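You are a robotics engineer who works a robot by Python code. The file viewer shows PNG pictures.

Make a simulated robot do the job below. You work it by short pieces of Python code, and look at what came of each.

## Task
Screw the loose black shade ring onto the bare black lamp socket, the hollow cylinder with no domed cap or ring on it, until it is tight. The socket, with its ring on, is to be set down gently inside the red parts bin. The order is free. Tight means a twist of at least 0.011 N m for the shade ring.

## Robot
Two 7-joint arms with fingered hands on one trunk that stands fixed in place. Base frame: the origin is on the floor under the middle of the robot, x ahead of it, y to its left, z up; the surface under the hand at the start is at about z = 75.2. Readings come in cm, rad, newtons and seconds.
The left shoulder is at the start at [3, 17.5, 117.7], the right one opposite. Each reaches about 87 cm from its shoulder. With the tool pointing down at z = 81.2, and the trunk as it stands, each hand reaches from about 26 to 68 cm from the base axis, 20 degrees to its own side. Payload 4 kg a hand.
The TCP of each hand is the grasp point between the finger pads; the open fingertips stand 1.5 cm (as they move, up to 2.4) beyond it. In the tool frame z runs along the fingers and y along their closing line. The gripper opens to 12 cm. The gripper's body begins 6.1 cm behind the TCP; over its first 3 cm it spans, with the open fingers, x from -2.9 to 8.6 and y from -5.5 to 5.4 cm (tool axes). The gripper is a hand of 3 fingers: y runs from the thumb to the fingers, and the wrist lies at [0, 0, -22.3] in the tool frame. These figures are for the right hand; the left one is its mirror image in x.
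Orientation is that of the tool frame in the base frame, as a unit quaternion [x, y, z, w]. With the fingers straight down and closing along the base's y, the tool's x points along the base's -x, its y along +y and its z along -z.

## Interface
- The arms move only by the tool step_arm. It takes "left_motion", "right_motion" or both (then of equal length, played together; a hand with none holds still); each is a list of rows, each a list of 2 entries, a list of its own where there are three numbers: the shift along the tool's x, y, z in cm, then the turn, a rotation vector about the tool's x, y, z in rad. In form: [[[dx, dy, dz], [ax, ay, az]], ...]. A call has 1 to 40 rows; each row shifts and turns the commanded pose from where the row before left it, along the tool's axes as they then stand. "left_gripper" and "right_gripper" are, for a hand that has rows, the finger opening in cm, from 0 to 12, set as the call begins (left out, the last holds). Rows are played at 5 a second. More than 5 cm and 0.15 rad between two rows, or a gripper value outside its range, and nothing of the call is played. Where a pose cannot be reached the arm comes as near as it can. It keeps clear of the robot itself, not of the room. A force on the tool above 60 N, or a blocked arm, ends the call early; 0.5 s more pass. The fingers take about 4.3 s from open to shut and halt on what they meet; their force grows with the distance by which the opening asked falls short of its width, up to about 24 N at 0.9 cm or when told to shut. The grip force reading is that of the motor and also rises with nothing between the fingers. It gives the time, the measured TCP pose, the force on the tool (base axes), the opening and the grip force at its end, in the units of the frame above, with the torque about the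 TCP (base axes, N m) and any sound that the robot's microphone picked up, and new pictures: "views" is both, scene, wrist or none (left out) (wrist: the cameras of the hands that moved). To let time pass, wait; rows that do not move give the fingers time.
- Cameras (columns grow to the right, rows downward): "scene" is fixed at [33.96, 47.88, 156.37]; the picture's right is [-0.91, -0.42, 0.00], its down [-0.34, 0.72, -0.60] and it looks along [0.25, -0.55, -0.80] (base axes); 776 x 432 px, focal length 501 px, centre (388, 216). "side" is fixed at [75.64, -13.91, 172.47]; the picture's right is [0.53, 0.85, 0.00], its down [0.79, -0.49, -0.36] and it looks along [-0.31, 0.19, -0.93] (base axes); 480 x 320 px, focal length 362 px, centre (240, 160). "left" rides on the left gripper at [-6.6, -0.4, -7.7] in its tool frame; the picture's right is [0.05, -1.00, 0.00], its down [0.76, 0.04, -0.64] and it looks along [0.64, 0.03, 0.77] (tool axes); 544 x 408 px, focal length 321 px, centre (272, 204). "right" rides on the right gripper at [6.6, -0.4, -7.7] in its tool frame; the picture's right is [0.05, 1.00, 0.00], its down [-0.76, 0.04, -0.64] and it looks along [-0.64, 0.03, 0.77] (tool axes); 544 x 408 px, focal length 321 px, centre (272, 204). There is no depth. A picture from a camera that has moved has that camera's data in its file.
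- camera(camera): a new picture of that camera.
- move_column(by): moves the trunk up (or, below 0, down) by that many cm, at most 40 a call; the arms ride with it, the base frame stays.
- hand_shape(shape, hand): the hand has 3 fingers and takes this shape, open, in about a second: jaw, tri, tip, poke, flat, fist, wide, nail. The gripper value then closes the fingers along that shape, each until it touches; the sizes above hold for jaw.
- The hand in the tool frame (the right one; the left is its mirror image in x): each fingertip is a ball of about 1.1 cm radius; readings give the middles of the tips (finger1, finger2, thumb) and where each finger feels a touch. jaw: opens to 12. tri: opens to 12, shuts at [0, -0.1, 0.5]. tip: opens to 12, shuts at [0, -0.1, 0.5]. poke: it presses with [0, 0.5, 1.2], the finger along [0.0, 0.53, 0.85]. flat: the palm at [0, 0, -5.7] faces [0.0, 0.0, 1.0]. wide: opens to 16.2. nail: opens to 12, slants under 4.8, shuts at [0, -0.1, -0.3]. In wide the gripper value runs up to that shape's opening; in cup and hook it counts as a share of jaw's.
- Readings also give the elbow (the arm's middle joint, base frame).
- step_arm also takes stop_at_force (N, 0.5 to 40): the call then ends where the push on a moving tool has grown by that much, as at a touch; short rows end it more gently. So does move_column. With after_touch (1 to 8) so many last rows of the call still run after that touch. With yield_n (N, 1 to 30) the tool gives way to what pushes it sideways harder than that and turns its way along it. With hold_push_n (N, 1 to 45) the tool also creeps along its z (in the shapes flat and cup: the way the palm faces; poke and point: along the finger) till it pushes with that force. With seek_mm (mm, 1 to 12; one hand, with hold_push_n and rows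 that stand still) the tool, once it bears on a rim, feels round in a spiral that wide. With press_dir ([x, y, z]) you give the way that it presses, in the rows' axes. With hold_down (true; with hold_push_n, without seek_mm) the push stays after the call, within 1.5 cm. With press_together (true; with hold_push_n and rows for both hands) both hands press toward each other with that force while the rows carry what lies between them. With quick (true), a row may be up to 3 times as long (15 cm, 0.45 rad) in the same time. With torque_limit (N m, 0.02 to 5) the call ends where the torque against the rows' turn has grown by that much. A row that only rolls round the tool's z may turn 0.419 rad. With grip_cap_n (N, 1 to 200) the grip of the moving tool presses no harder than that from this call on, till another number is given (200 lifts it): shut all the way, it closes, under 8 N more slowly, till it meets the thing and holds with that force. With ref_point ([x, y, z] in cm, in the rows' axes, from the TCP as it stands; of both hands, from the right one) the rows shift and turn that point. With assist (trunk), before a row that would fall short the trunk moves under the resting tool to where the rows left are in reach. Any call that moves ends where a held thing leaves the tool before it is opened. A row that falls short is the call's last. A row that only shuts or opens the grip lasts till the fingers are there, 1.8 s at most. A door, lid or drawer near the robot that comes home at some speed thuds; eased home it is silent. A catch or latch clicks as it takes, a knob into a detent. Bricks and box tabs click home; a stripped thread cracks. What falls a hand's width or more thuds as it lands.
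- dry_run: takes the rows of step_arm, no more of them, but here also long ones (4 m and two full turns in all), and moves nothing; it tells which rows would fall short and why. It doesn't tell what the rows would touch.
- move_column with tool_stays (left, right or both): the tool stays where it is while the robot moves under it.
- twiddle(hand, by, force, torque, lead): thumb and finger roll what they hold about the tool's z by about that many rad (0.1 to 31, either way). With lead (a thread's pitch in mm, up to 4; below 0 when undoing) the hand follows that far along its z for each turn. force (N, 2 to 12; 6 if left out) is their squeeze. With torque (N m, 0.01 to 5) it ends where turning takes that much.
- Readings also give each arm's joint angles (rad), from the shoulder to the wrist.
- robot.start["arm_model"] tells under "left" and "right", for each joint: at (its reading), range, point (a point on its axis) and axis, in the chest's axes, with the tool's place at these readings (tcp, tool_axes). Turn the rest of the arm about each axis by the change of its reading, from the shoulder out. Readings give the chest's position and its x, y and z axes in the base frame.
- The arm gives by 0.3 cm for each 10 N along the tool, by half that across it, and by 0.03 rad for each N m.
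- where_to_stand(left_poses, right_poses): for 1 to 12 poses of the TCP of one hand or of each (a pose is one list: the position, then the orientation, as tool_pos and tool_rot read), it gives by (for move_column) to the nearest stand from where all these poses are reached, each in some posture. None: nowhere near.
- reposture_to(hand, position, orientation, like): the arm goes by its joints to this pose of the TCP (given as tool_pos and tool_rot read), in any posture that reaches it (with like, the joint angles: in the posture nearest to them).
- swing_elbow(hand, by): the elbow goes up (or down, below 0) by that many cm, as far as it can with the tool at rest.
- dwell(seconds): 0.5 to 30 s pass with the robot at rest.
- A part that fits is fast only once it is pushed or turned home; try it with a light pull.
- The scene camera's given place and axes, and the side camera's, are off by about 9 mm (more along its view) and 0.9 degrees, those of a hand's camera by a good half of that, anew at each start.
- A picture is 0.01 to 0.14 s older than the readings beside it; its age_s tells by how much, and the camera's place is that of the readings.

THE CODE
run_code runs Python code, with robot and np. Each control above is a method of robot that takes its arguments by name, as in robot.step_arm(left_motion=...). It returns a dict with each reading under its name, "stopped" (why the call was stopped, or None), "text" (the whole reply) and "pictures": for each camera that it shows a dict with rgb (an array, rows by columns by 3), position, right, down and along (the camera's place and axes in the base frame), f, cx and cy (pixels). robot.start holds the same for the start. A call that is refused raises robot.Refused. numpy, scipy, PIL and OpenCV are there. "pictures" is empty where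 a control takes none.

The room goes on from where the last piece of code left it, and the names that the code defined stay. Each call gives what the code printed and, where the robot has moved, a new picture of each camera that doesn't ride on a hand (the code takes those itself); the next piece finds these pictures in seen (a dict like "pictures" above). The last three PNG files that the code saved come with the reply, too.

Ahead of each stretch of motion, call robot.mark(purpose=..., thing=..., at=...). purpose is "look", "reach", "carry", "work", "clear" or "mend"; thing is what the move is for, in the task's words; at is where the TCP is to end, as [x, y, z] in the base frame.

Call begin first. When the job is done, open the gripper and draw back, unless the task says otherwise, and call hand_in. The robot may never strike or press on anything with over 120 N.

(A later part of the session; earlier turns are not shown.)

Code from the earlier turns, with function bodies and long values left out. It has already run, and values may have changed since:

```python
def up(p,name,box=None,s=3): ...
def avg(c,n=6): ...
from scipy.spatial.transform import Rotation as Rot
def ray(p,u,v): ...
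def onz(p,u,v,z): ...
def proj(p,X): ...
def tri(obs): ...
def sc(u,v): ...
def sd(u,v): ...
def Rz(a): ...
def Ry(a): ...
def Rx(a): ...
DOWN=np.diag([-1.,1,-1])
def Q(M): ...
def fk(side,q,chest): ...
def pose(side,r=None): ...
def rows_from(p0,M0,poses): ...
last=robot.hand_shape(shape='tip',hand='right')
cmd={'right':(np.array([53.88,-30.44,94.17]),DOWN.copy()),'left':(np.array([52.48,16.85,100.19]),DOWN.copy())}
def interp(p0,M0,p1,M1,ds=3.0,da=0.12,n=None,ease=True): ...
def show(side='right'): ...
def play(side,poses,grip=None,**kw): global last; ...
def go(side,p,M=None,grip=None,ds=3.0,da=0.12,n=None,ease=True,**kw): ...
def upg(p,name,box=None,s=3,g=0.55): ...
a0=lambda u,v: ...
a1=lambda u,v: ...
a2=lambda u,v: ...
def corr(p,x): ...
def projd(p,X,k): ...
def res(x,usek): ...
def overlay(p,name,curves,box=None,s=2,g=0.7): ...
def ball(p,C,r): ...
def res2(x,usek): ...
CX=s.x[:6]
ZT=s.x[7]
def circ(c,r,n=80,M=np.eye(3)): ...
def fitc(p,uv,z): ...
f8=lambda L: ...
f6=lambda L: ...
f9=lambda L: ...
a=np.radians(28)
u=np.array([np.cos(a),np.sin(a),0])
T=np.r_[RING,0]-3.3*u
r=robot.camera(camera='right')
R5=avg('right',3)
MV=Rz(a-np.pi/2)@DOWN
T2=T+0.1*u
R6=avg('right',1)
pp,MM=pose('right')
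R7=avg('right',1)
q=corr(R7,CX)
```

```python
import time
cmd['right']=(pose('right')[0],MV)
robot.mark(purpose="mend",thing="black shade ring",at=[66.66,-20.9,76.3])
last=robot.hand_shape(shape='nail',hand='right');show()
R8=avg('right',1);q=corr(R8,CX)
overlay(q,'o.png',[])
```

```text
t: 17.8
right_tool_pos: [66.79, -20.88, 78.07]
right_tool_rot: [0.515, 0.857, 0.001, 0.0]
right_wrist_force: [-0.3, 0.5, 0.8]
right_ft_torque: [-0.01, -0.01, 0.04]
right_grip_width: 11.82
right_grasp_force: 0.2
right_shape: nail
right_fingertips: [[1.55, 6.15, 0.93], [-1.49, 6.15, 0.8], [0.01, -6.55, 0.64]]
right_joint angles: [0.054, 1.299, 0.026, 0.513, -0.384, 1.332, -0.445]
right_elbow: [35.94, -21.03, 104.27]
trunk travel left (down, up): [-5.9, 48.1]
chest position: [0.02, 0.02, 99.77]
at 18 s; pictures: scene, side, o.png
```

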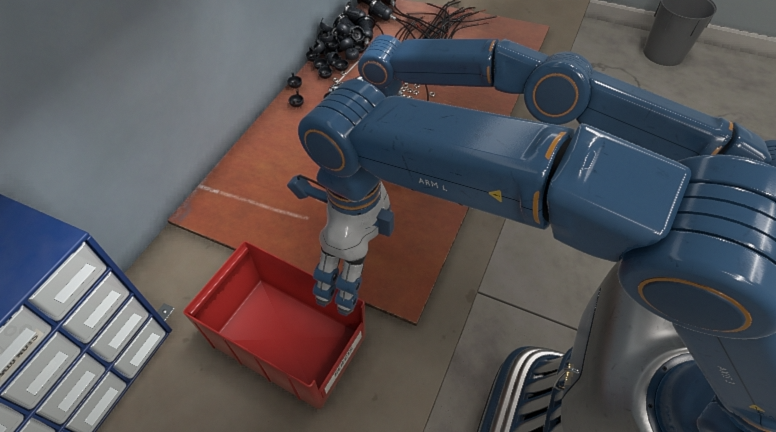

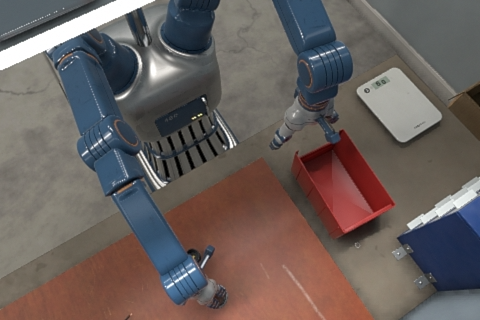

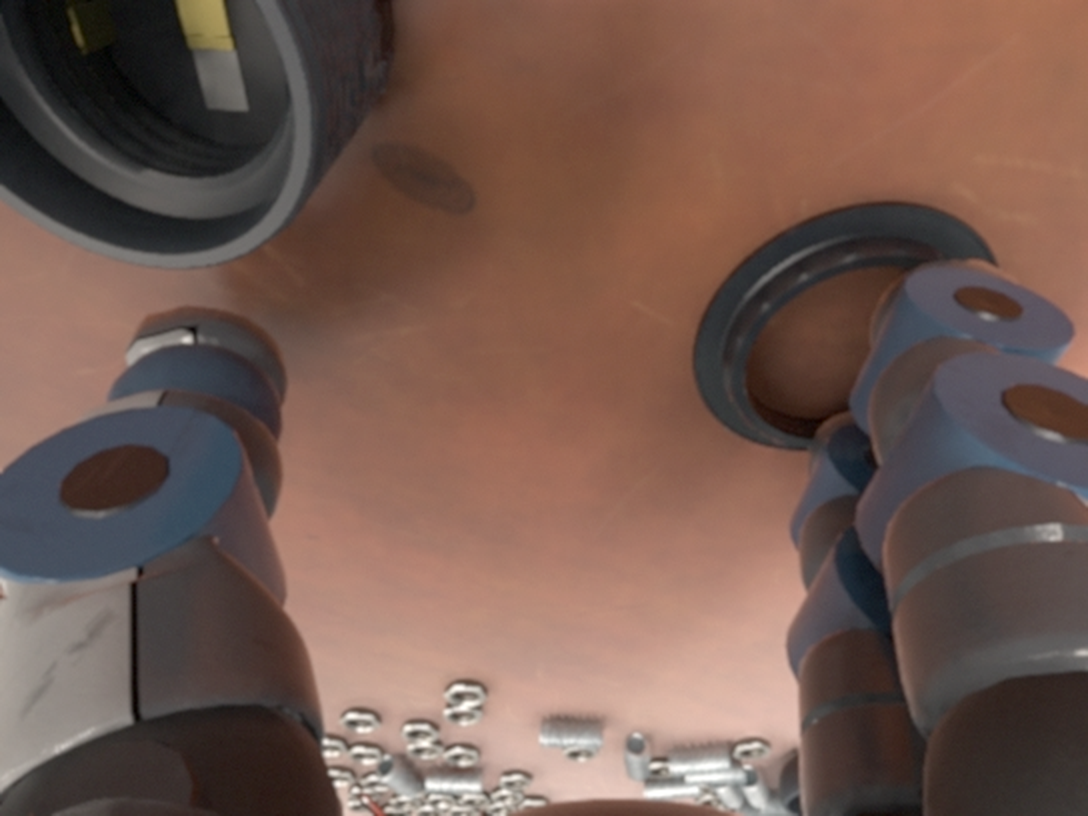

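```python
R8=avg('right',3);q=corr(R8,CX)
overlay(q,'o.png',[])
D8=avg('side',3);up(D8,'side.png',(170,240,240,315),10)
```

```text
at 18 s; pictures: o.png, side.png
```

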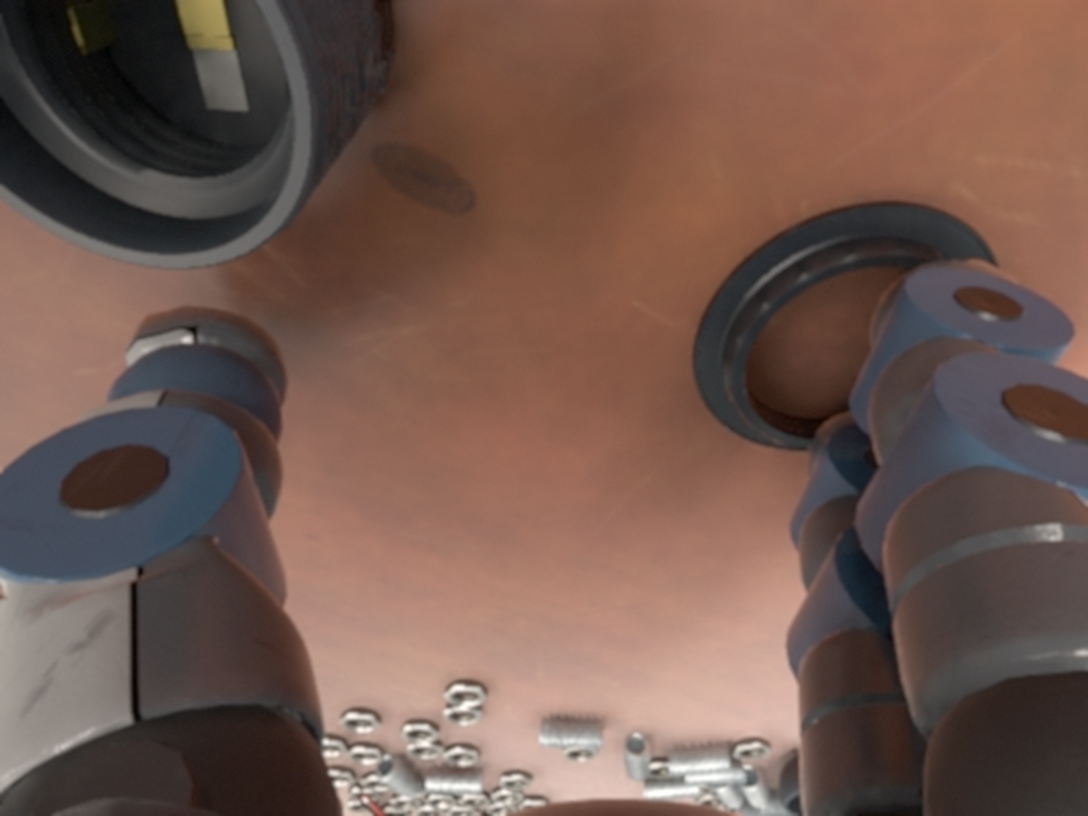

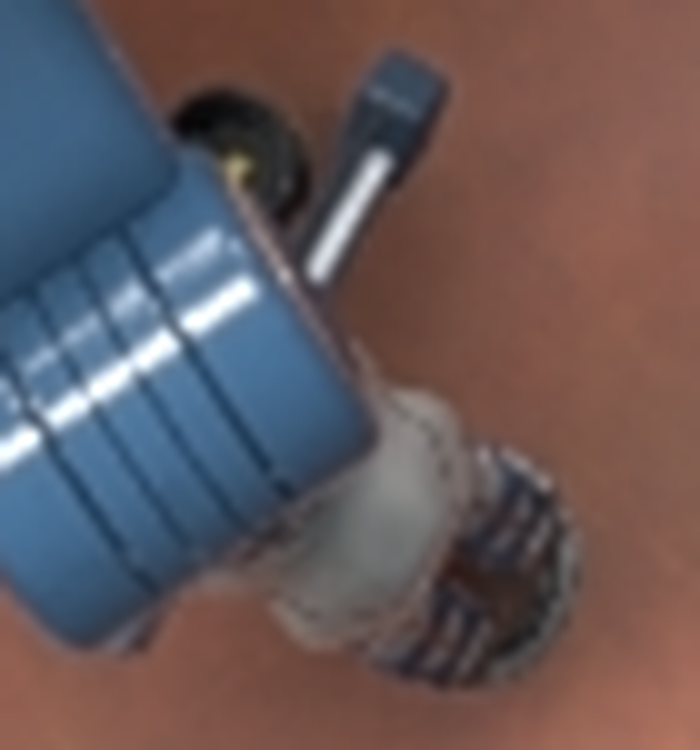

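```python
ZT=75.12
h2=lambda L:[(u_/2,v_/2) for u_,v_ in L]
c,e=fitc(q,h2([(693,360),(710,298),(770,237),(885,202),(960,222),(995,258),(725,425),(795,448)]),ZT+0.15);print(c,e)
pp,MM=pose('right');print(MM.T@(np.r_[c[:2],ZT]-pp))
dst=np.array([65.4,-22.4]);dv=np.r_[dst-c[:2],0]
p0=cmd['right'][0].copy()
robot.mark(purpose="mend",thing="black shade ring",at=list(p0+dv-[0,0,0.4]))
p1=p0-[0,0,0.25]
play('right',[(p1,MV)]*3+interp(p1,MV,p1+dv,MV,n=9),hold_push_n=1.5)
R9=avg('right',1);q=corr(R9,CX)
overlay(q,'o.png',[(circ(np.r_[dst,ZT+0.15],2.85),'yellow')])
```

```text
[ 71.455 -18.208   2.851] 0.03456045348816206
[0.167 5.368 2.959]
t: 20.7
right_tool_pos: [60.66, -25.06, 77.26]
right_tool_rot: [0.515, 0.857, 0.001, 0.0]
right_wrist_force: [0.2, -0.1, 0.6]
right_ft_torque: [0.0, -0.05, -0.05]
right_grip_width: 11.9
right_grasp_force: 0.1
right_shape: nail
right_fingertips: [[1.56, 7.24, 0.34], [-1.51, 7.32, 0.32], [0.02, -7.04, 0.29]]
right_touch: [-, [-1.49, 7.39, 1.29], -]
right_joint angles: [0.124, 0.995, 0.0, 1.114, -0.407, 1.025, -0.401]
right_elbow: [32.55, -26.38, 112.52]
right joints allow a turn about the tool's z of: [4.014, -2.793]
trunk travel left (down, up): [-5.9, 48.1]
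chest position: [0.0, 0.02, 99.78]
at 21 s; pictures: scene, side, o.png
```

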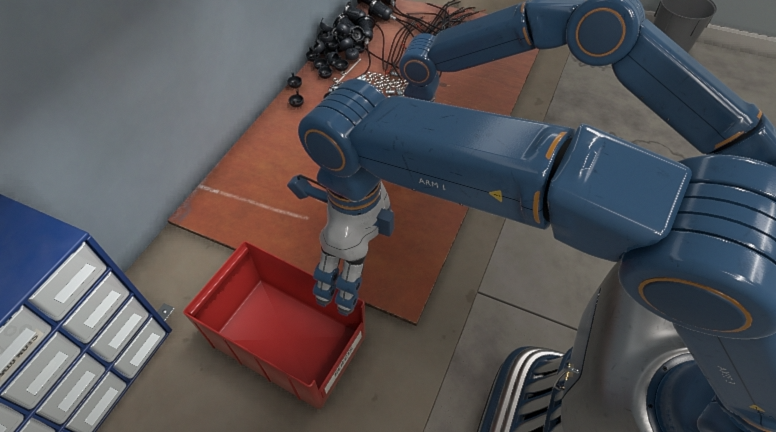

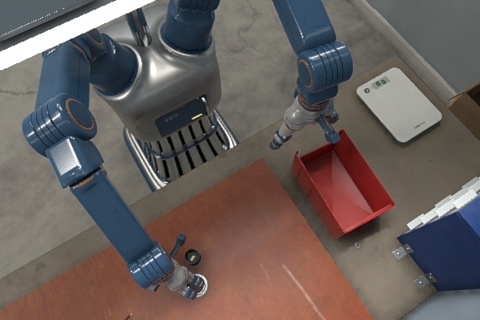

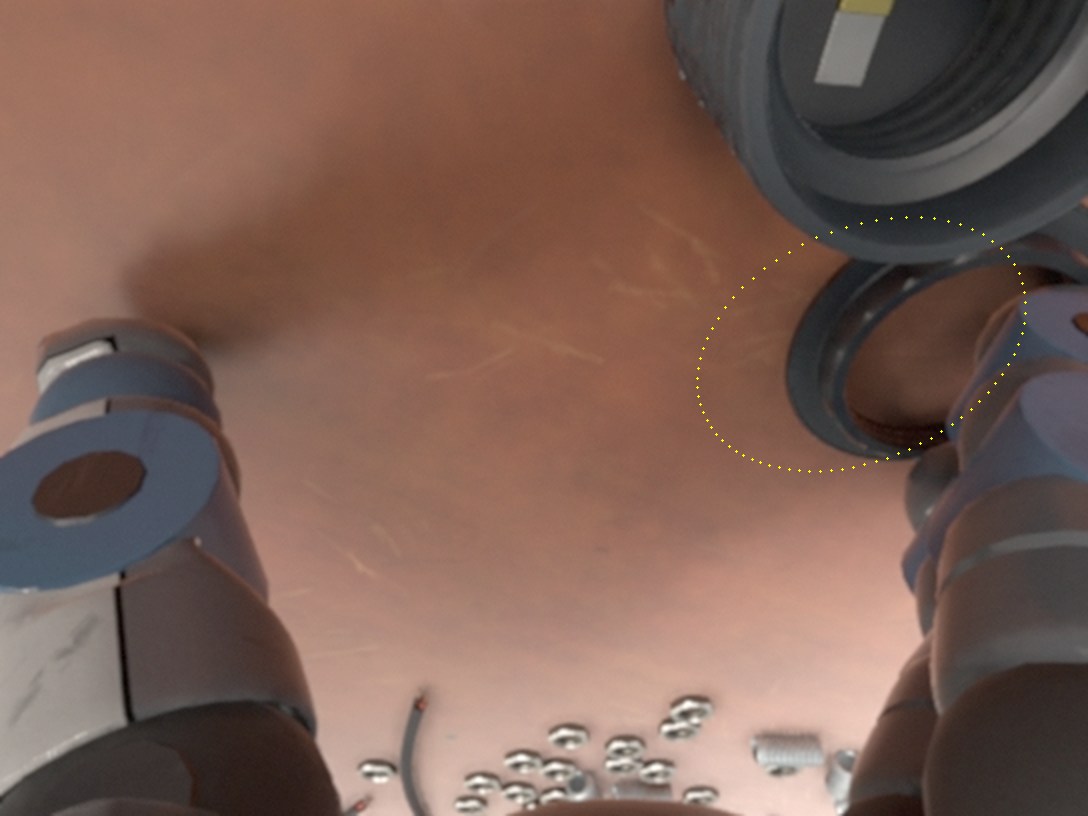

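```python
c,e=fitc(q,h2([(786,375),(800,320),(850,260),(815,435),(890,461),(1080,207)]),ZT+0.15);print(c,e)
cmd['right']=(np.r_[(p1+dv)[:2],77.26],MV)
p0=cmd['right'][0].copy()
pA=np.r_[c[:2],78.6]-0.2*u
robot.mark(purpose="mend",thing="black shade ring",at=list(pA))
play('right',[(p0+[0,0,1.2],MV)]+interp(p0+[0,0,1.5],MV,pA,MV,n=8),grip=4.7)
time.sleep(1.0)
R10=avg('right',1);q=corr(R10,CX)
pp,MM=pose('right')
overlay(q,'o.png',[(circ(np.r_[c[:2],ZT+0.15],2.85),'yellow')]+[(ball(q,pp+MM@np.array(t),1.1),'lime') for t in last['right_fingertips']])
```

```text
[ 66.545 -21.264   2.85 ] 0.04425400692254611
t: 23.0
right_tool_pos: [66.51, -21.31, 78.63]
right_tool_rot: [0.514, 0.858, 0.002, 0.0]
right_wrist_force: [0.3, -0.5, 0.3]
right_ft_torque: [0.0, -0.01, 0.02]
right_grip_width: 4.76
right_grasp_force: 0.1
right_shape: nail
right_fingertips: [[1.55, 3.54, -0.3], [-1.5, 3.38, -0.28], [-0.03, -3.55, -0.49]]
right_joint angles: [0.054, 1.262, 0.019, 0.56, -0.379, 1.318, -0.443]
right_elbow: [36.03, -21.2, 105.3]
right joints allow a turn about the tool's z of: [3.665, -2.618]
trunk travel left (down, up): [-5.9, 48.1]
chest position: [0.01, 0.02, 99.78]
at 23 s; pictures: scene, side, o.png
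```

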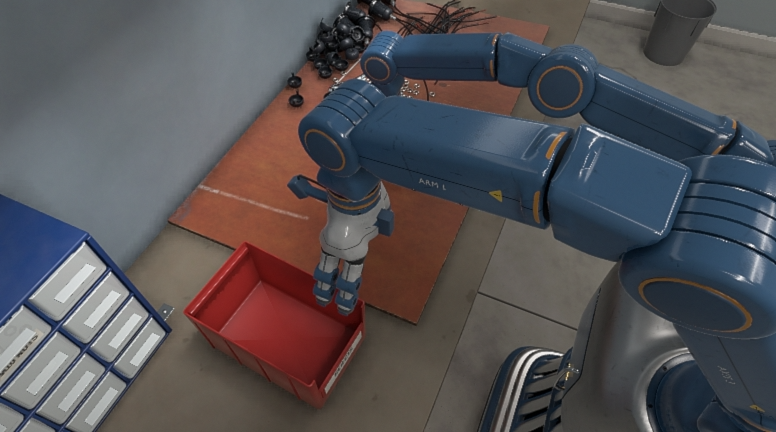

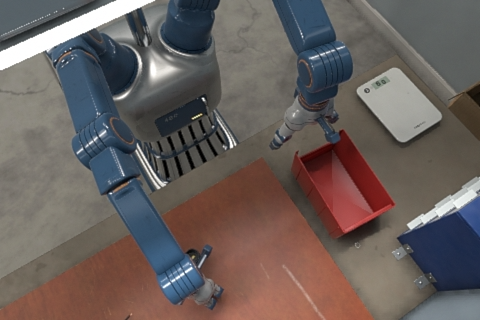

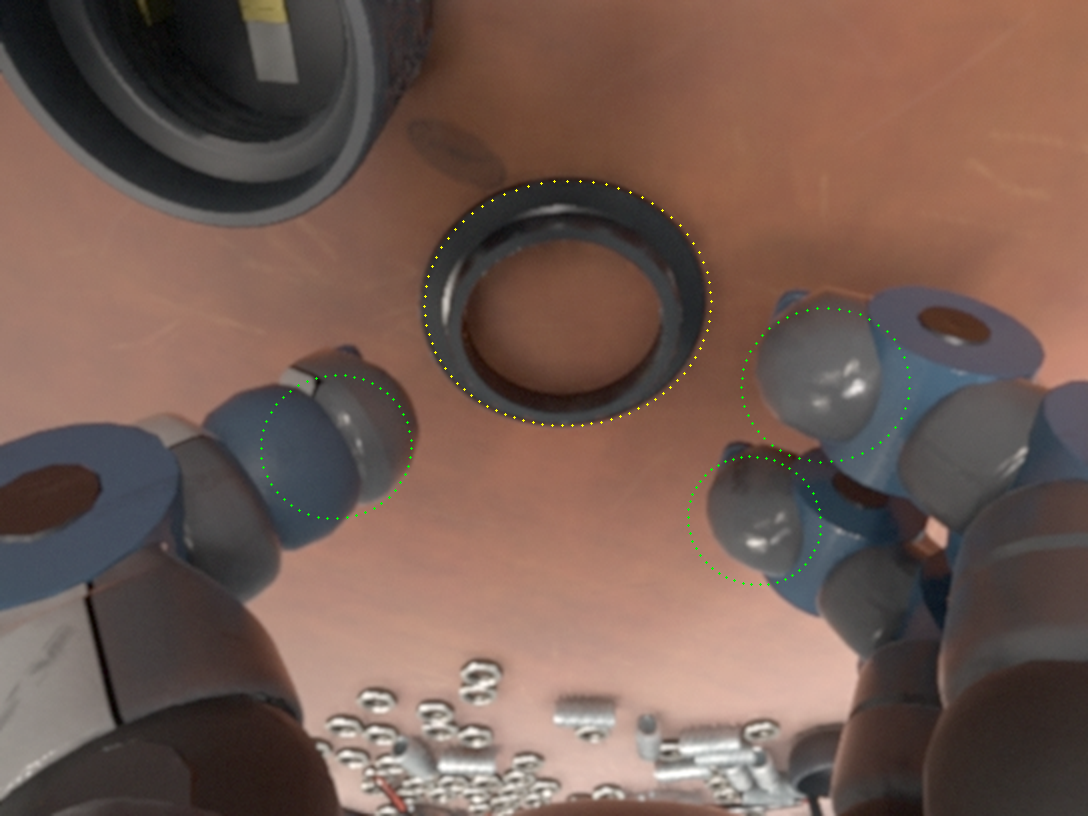

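```python
R10=avg('right',6);q=corr(R10,CX)
def intool(q,pp,MM):
    t=dict(q);t['position']=MM.T@(q['position']-pp)
    for k in ['right','down','along']: t[k]=MM.T@q[k]
    return t
qt=intool(q,pp,MM);print(qt['position'])
for (u_,v_),x in [((781,295),2.05),((727,445),-0.95),((357,347),0.55)]:
    o,d=ray(qt,u_/2,v_/2);print(o+d*(x-o[0])/d[0])
c,e=fitc(q,h2([(420,305),(707,300),(565,177),(460,215),(670,215),(445,372),(685,365)]),ZT+0.15);print(c,e,MM.T@(np.r_[c[:2],ZT]-pp))
upg(R10,'a.png',(340,130,460,300),6);upg(R10,'b.png',(110,160,230,270),6)
```

```text
[ 7.09  -0.702 -7.575]
[2.05  3.232 1.339]
[-0.95   3.051  1.011]
[ 0.55  -3.625  1.342]
[ 66.427 -21.251   2.854] 0.011763992352613162 [ 0.084 -0.057  3.51 ]
at 23 s; pictures: a.png, b.png
```

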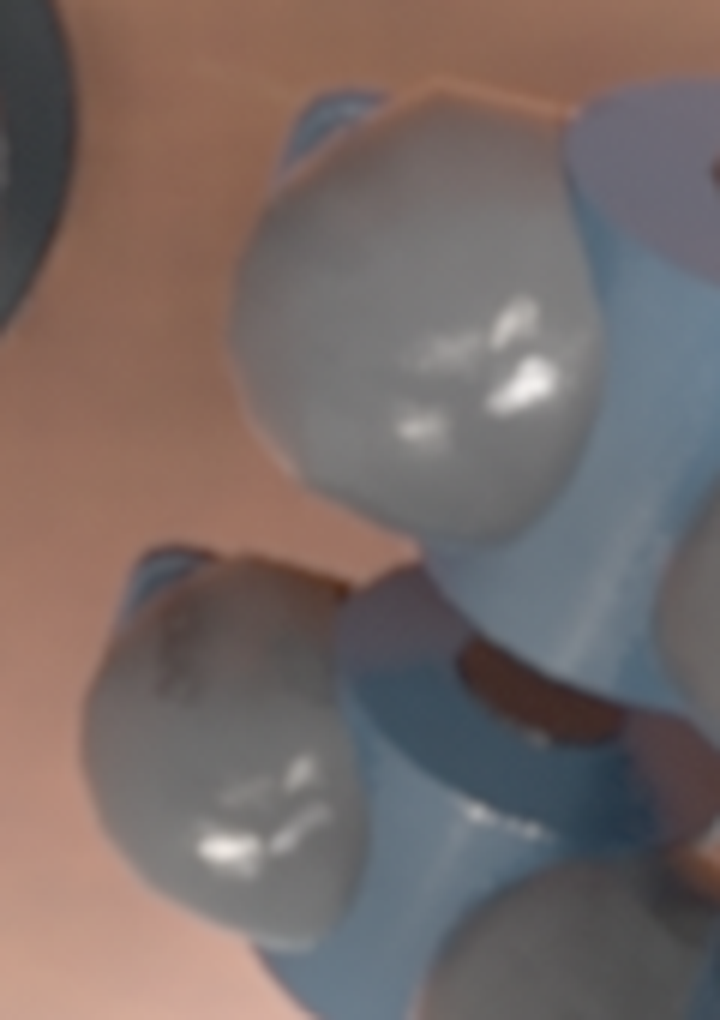

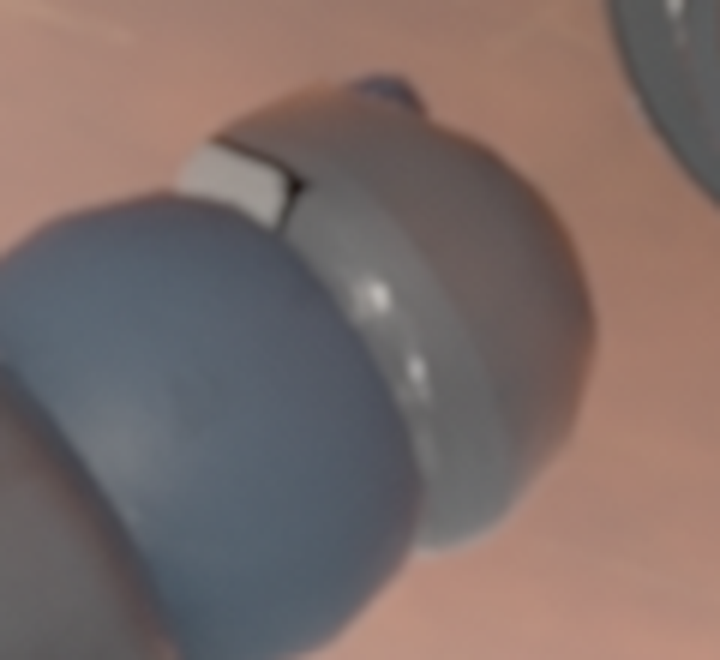

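```python
MN=Rot.from_rotvec(np.radians(0.7)*np.array([u[1],-u[0],0])).as_matrix()@MV
pB=pA.copy();pB[:2]+=(c[:2]-0.2*u[:2])-pp[:2];pB[2]=76.55
go('right',pB,MN,n=4)
play('right',[(pB,MN)]*4,hold_push_n=3)
R11=avg('right',1);q=corr(R11,CX);overlay(q,'o.png',[])
```

```text
t: 24.9
right_tool_pos: [66.14, -21.48, 76.46]
right_tool_rot: [0.515, 0.857, 0.003, 0.003]
right_wrist_force: [-1.0, -0.1, -0.2]
right_ft_torque: [0.01, 0.03, -0.01]
right_grip_width: 4.76
right_grasp_force: 0.1
right_shape: nail
right_fingertips: [[1.49, 3.36, -0.46], [-1.5, 3.38, -0.28], [0.01, -3.57, -0.44]]
right_joint angles: [0.068, 1.253, 0.016, 0.642, -0.38, 1.237, -0.431]
right_elbow: [35.82, -21.97, 105.4]
right joints allow a turn about the tool's z of: [3.665, -2.618]
trunk travel left (down, up): [-5.9, 48.1]
chest position: [0.01, 0.02, 99.78]
t: 25.8
right_tool_pos: [66.2, -21.43, 76.21]
right_tool_rot: [0.515, 0.857, 0.004, 0.003]
right_wrist_force: [-0.3, 0.5, -0.3]
right_mean force: [-0.07, -0.05, -0.09]
right_ft_torque: [-0.04, 0.0, -0.02]
right_grip_width: 4.77
right_grasp_force: 0.0
right_shape: nail
right_fingertips: [[1.49, 3.36, -0.46], [-1.5, 3.38, -0.28], [0.01, -3.57, -0.44]]
right_touch: [-, -, [-0.06, -3.46, 0.88]]
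right_joint angles: [0.072, 1.264, 0.016, 0.634, -0.38, 1.236, -0.433]
right_elbow: [35.98, -21.55, 105.2]
right joints allow a turn about the tool's z of: [3.665, -2.618]
trunk travel left (down, up): [-5.9, 48.1]
chest position: [0.01, 0.02, 99.78]
at 26 s; pictures: scene, side, o.png
```

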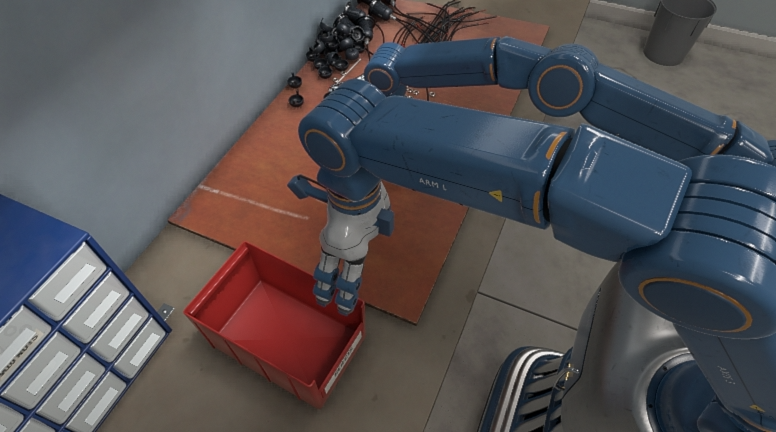

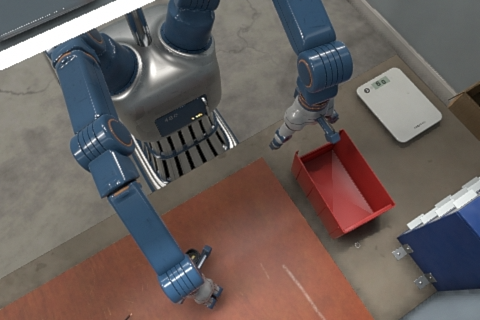

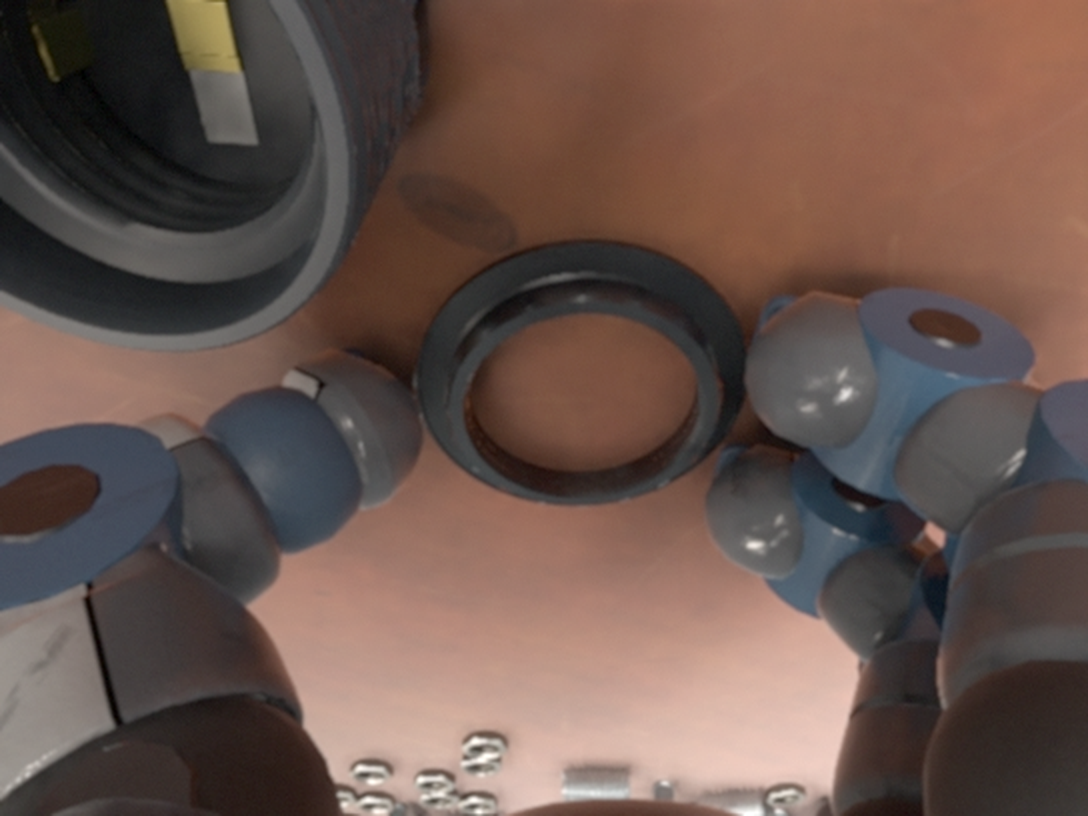

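```python
play('right',[(pB,MN)]*5,hold_push_n=3.5)
```

```text
t: 27.3
right_tool_pos: [65.99, -21.41, 76.22]
right_tool_rot: [0.515, 0.857, 0.003, 0.004]
right_wrist_force: [0.0, -0.6, 5.5]
right_mean force: [-0.89, -0.29, 3.84]
right_ft_torque: [-0.04, 0.14, 0.01]
right_grip_width: 4.65
right_grasp_force: 0.1
right_shape: nail
right_fingertips: [[1.49, 3.36, -0.46], [-1.5, 3.38, -0.28], [0.04, -3.62, -0.58]]
right_touch: [-, -, [0.05, -3.38, 1.05]]
right_joint angles: [0.072, 1.26, 0.014, 0.641, -0.382, 1.23, -0.431]
right_elbow: [35.9, -22.1, 105.3]
right joints allow a turn about the tool's z of: [3.665, -2.618]
trunk travel left (down, up): [-5.9, 48.1]
chest position: [-0.04, 0.03, 99.78]
at 27 s; pictures: scene, side
```

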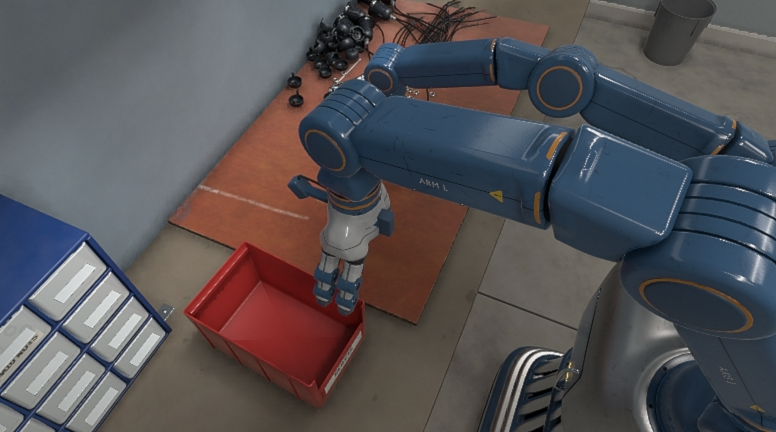

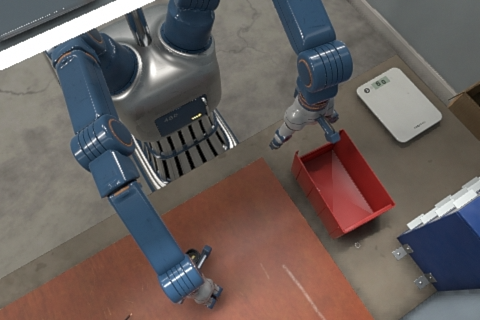

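```python
MN=Rot.from_rotvec(np.radians(-0.8)*np.array([u[1],-u[0],0])).as_matrix()@MV
play('right',[(pB,MN)]*4,hold_push_n=3)
```

```text
t: 28.4
right_tool_pos: [66.09, -21.37, 76.09]
right_tool_rot: [0.515, 0.857, -0.005, -0.003]
right_wrist_force: [0.8, 0.2, 3.7]
right_mean force: [0.33, 0.11, 2.46]
right_ft_torque: [0.0, -0.04, -0.03]
right_grip_width: 4.75
right_grasp_force: 0.1
right_shape: nail
right_fingertips: [[1.49, 3.36, -0.46], [-1.47, 3.32, -0.31], [0.04, -3.62, -0.58]]
right_touch: [[0.95, 2.69, 0.69], [-1.01, 2.67, 0.69], [0.24, -3.4, 0.87]]
right_joint angles: [0.065, 1.293, 0.01, 0.576, -0.384, 1.279, -0.436]
right_elbow: [35.8, -21.34, 104.17]
right joints allow a turn about the tool's z of: [3.665, -2.618]
trunk travel left (down, up): [-5.9, 48.1]
chest position: [-0.01, 0.02, 99.78]
at 28 s; pictures: scene, side
```

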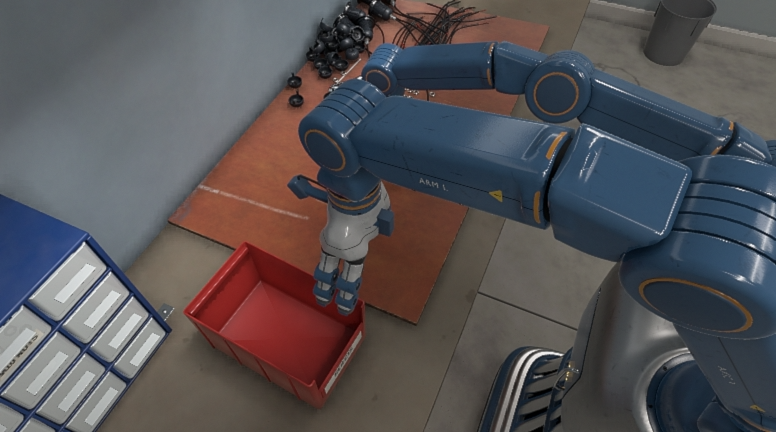

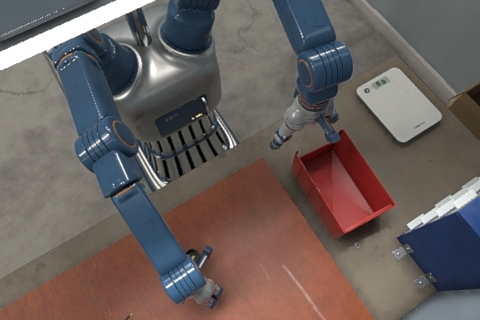

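```python
R12=avg('right',6);q=corr(R12,CX);upg(R12,'a.png',(130,100,450,310),4)
pp,MM=pose('right')
```

```text
at 28 s; pictures: a.png
```

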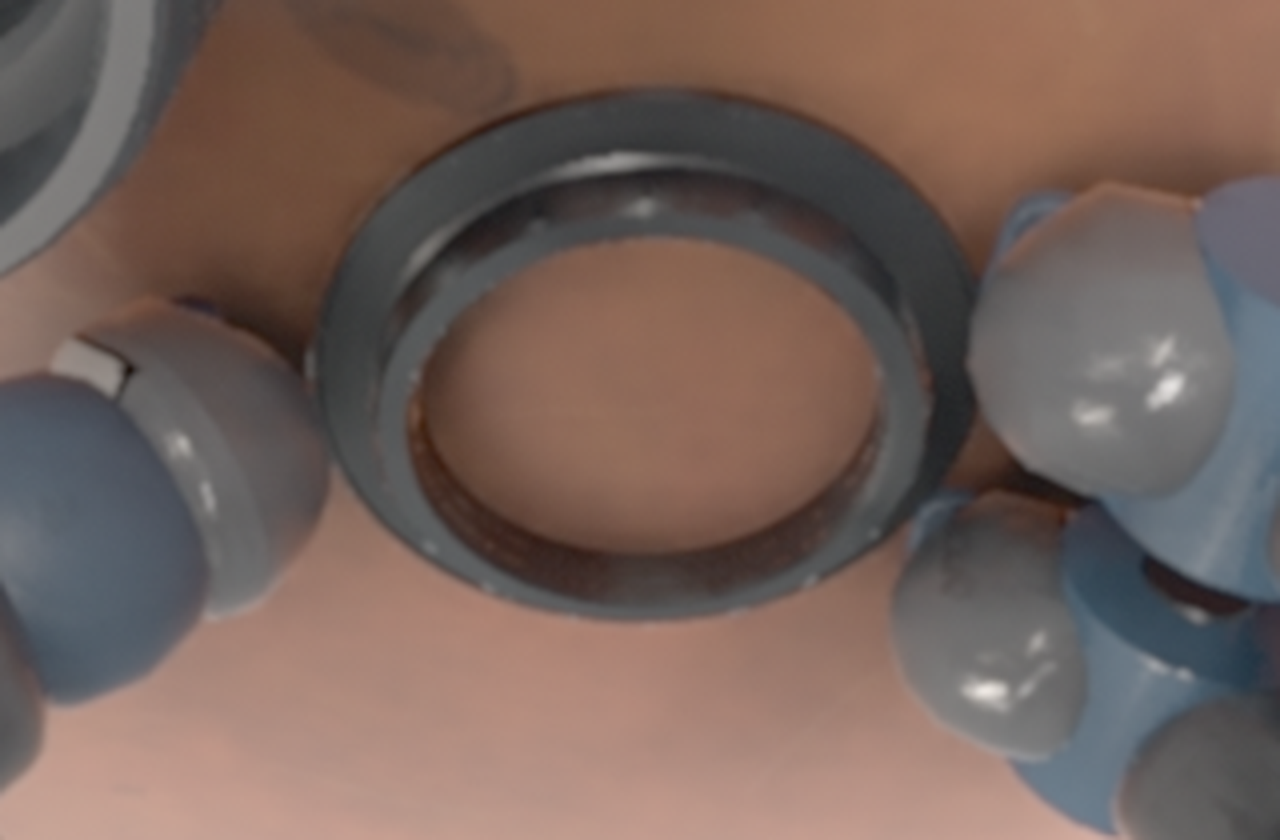

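```python
pB=cmd['right'][0].copy()
pC=pB+0.4*u+[0,0,0.12]
play('right',[(pB+0.1*u+[0,0,0.3],MN),(pC+[0,0,0.15],MN),(pC,MN)])
play('right',[(pC,MN)]*7,hold_push_n=3)
R12=avg('right',3);upg(R12,'a.png',(130,100,450,310),4)
```

```text
t: 29.9
right_tool_pos: [66.6, -21.19, 76.17]
right_tool_rot: [0.515, 0.857, -0.005, -0.004]
right_wrist_force: [-1.1, 0.2, 3.6]
right_ft_torque: [-0.05, 0.1, 0.01]
right_grip_width: 4.86
right_grasp_force: 0.0
right_shape: nail
right_fingertips: [[1.51, 3.39, -0.27], [-1.4, 3.32, -0.33], [0.05, -3.66, -0.56]]
right_touch: [-, -, [0.0, -3.5, 1.0]]
right_joint angles: [0.063, 1.342, 0.012, 0.476, -0.38, 1.33, -0.452]
right_elbow: [36.11, -20.81, 102.89]
right joints allow a turn about the tool's z of: [3.491, -2.618]
trunk travel left (down, up): [-5.9, 48.1]
chest position: [-0.02, 0.02, 99.78]
t: 31.5
right_tool_pos: [66.58, -21.2, 76.16]
right_tool_rot: [0.515, 0.857, -0.005, -0.003]
right_wrist_force: [-0.9, -0.9, 3.7]
right_mean force: [-0.95, -0.59, 3.17]
right_ft_torque: [-0.08, 0.1, 0.04]
right_grip_width: 4.85
right_grasp_force: 0.0
right_shape: nail
right_fingertips: [[1.51, 3.39, -0.27], [-1.4, 3.32, -0.33], [0.05, -3.66, -0.56]]
right_touch: [-, -, [0.04, -3.46, 0.93]]
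right_joint angles: [0.063, 1.344, 0.012, 0.473, -0.38, 1.333, -0.454]
right_elbow: [36.26, -20.66, 102.72]
right joints allow a turn about the tool's z of: [3.491, -2.618]
trunk travel left (down, up): [-5.9, 48.1]
chest position: [-0.02, 0.02, 99.78]
at 32 s; pictures: scene, side, a.png
```

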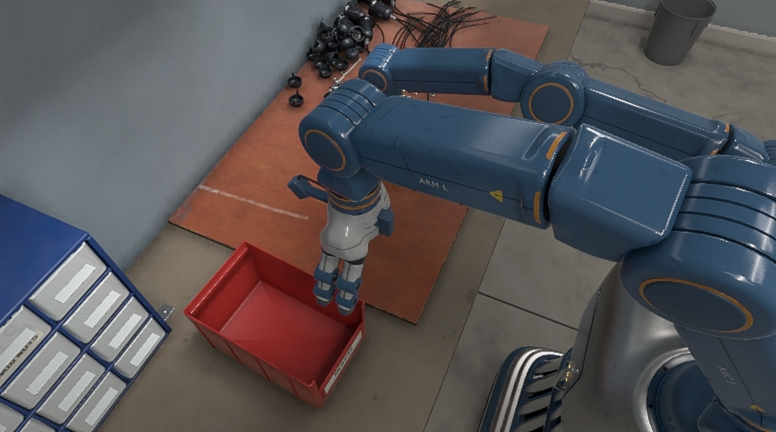

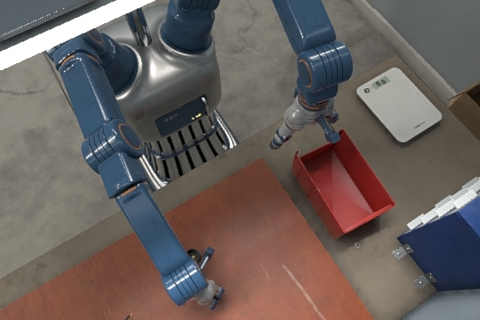

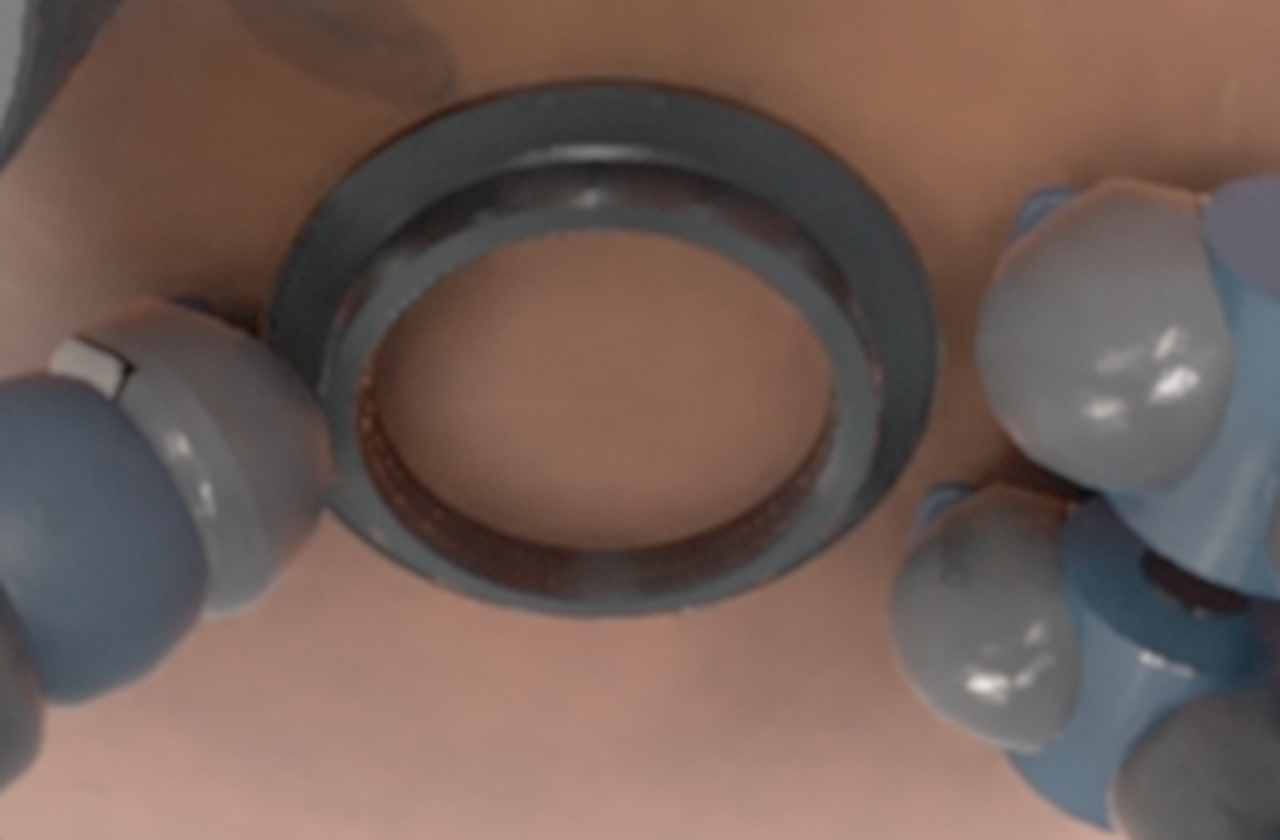

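```python
MN=Rot.from_rotvec(np.radians(-1.6)*np.array([u[1],-u[0],0])).as_matrix()@MV
pC=pC-0.2*u
play('right',[(pC,MN)]*7,grip=0,grip_cap_n=5,hold_push_n=3)
R13=avg('right',1);upg(R13,'a.png',(130,100,450,310),4)
```

```text
t: 33.1
right_tool_pos: [66.35, -21.36, 76.13]
right_tool_rot: [0.515, 0.857, -0.011, -0.005]
right_wrist_force: [0.1, 0.6, 2.3]
right_mean force: [-0.56, -0.47, 2.73]
right_ft_torque: [0.02, 0.03, 0.02]
right_grip_width: 4.05
right_grasp_force: 4.9
right_shape: nail
right_fingertips: [[1.52, 3.1, -0.24], [-1.49, 3.22, -0.34], [-0.04, -3.2, -0.51]]
right_touch: [[0.92, 2.54, 0.68], [-0.98, 2.48, 0.72], [0.06, -2.63, 0.33]]
right_joint angles: [0.061, 1.349, 0.009, 0.463, -0.382, 1.347, -0.454]
right_elbow: [36.14, -20.8, 102.76]
right joints allow a turn about the tool's z of: [3.491, -2.618]
trunk travel left (down, up): [-5.9, 48.1]
chest position: [0.0, 0.02, 99.78]
at 33 s; pictures: scene, side, a.png
```

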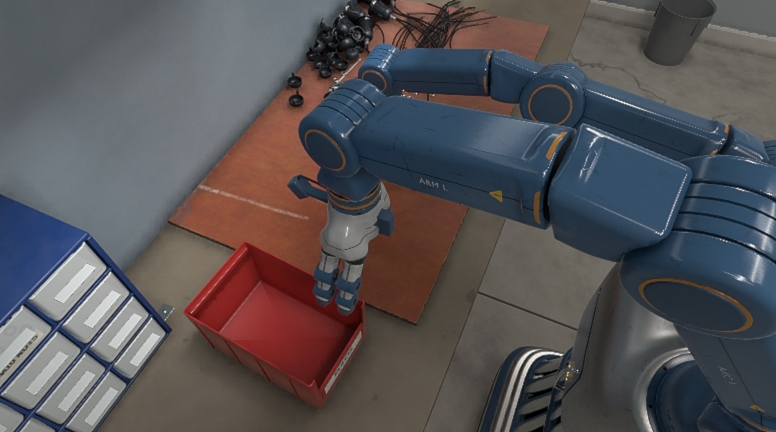

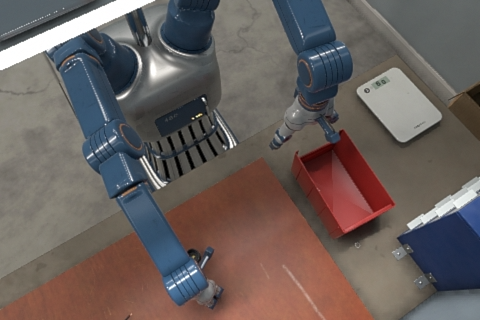

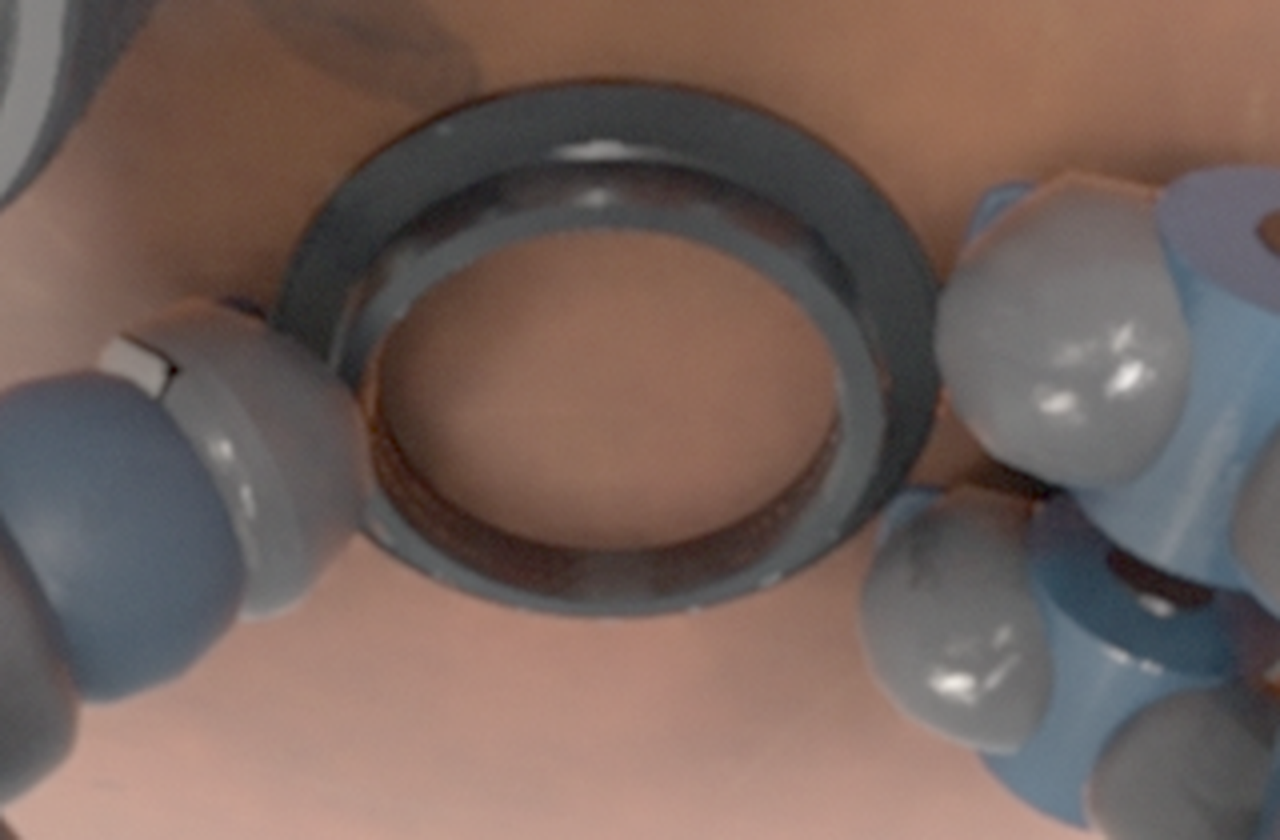

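```python
robot.mark(purpose="carry",thing="black shade ring",at=[60.2,-18.7,80.8])
cmd['right']=(np.r_[pC[:2],76.05],MN)
go('right',cmd['right'][0]+[-0.3,0,1.0],MN,n=4)
R14=avg('right',1);upg(R14,'a.png',(130,80,450,310),4)
```

```text
t: 34.2
right_tool_pos: [66.05, -21.36, 76.95]
right_tool_rot: [0.515, 0.857, -0.01, -0.005]
right_wrist_force: [0.3, -1.2, 0.2]
right_ft_torque: [-0.02, 0.01, 0.0]
right_grip_width: 4.01
right_grasp_force: 5.3
right_shape: nail
right_fingertips: [[1.52, 3.1, -0.24], [-1.49, 3.22, -0.34], [-0.04, -3.2, -0.51]]
right_touch: [[0.98, 2.47, 0.7], [-0.94, 2.52, 0.7], [0.11, -2.59, 0.33]]
right_joint angles: [0.058, 1.295, 0.009, 0.545, -0.382, 1.319, -0.442]
right_elbow: [36.44, -21.22, 104.35]
right joints allow a turn about the tool's z of: [3.665, -2.618]
trunk travel left (down, up): [-5.9, 48.1]
chest position: [0.02, 0.02, 99.78]
at 34 s; pictures: scene, side, a.png
```

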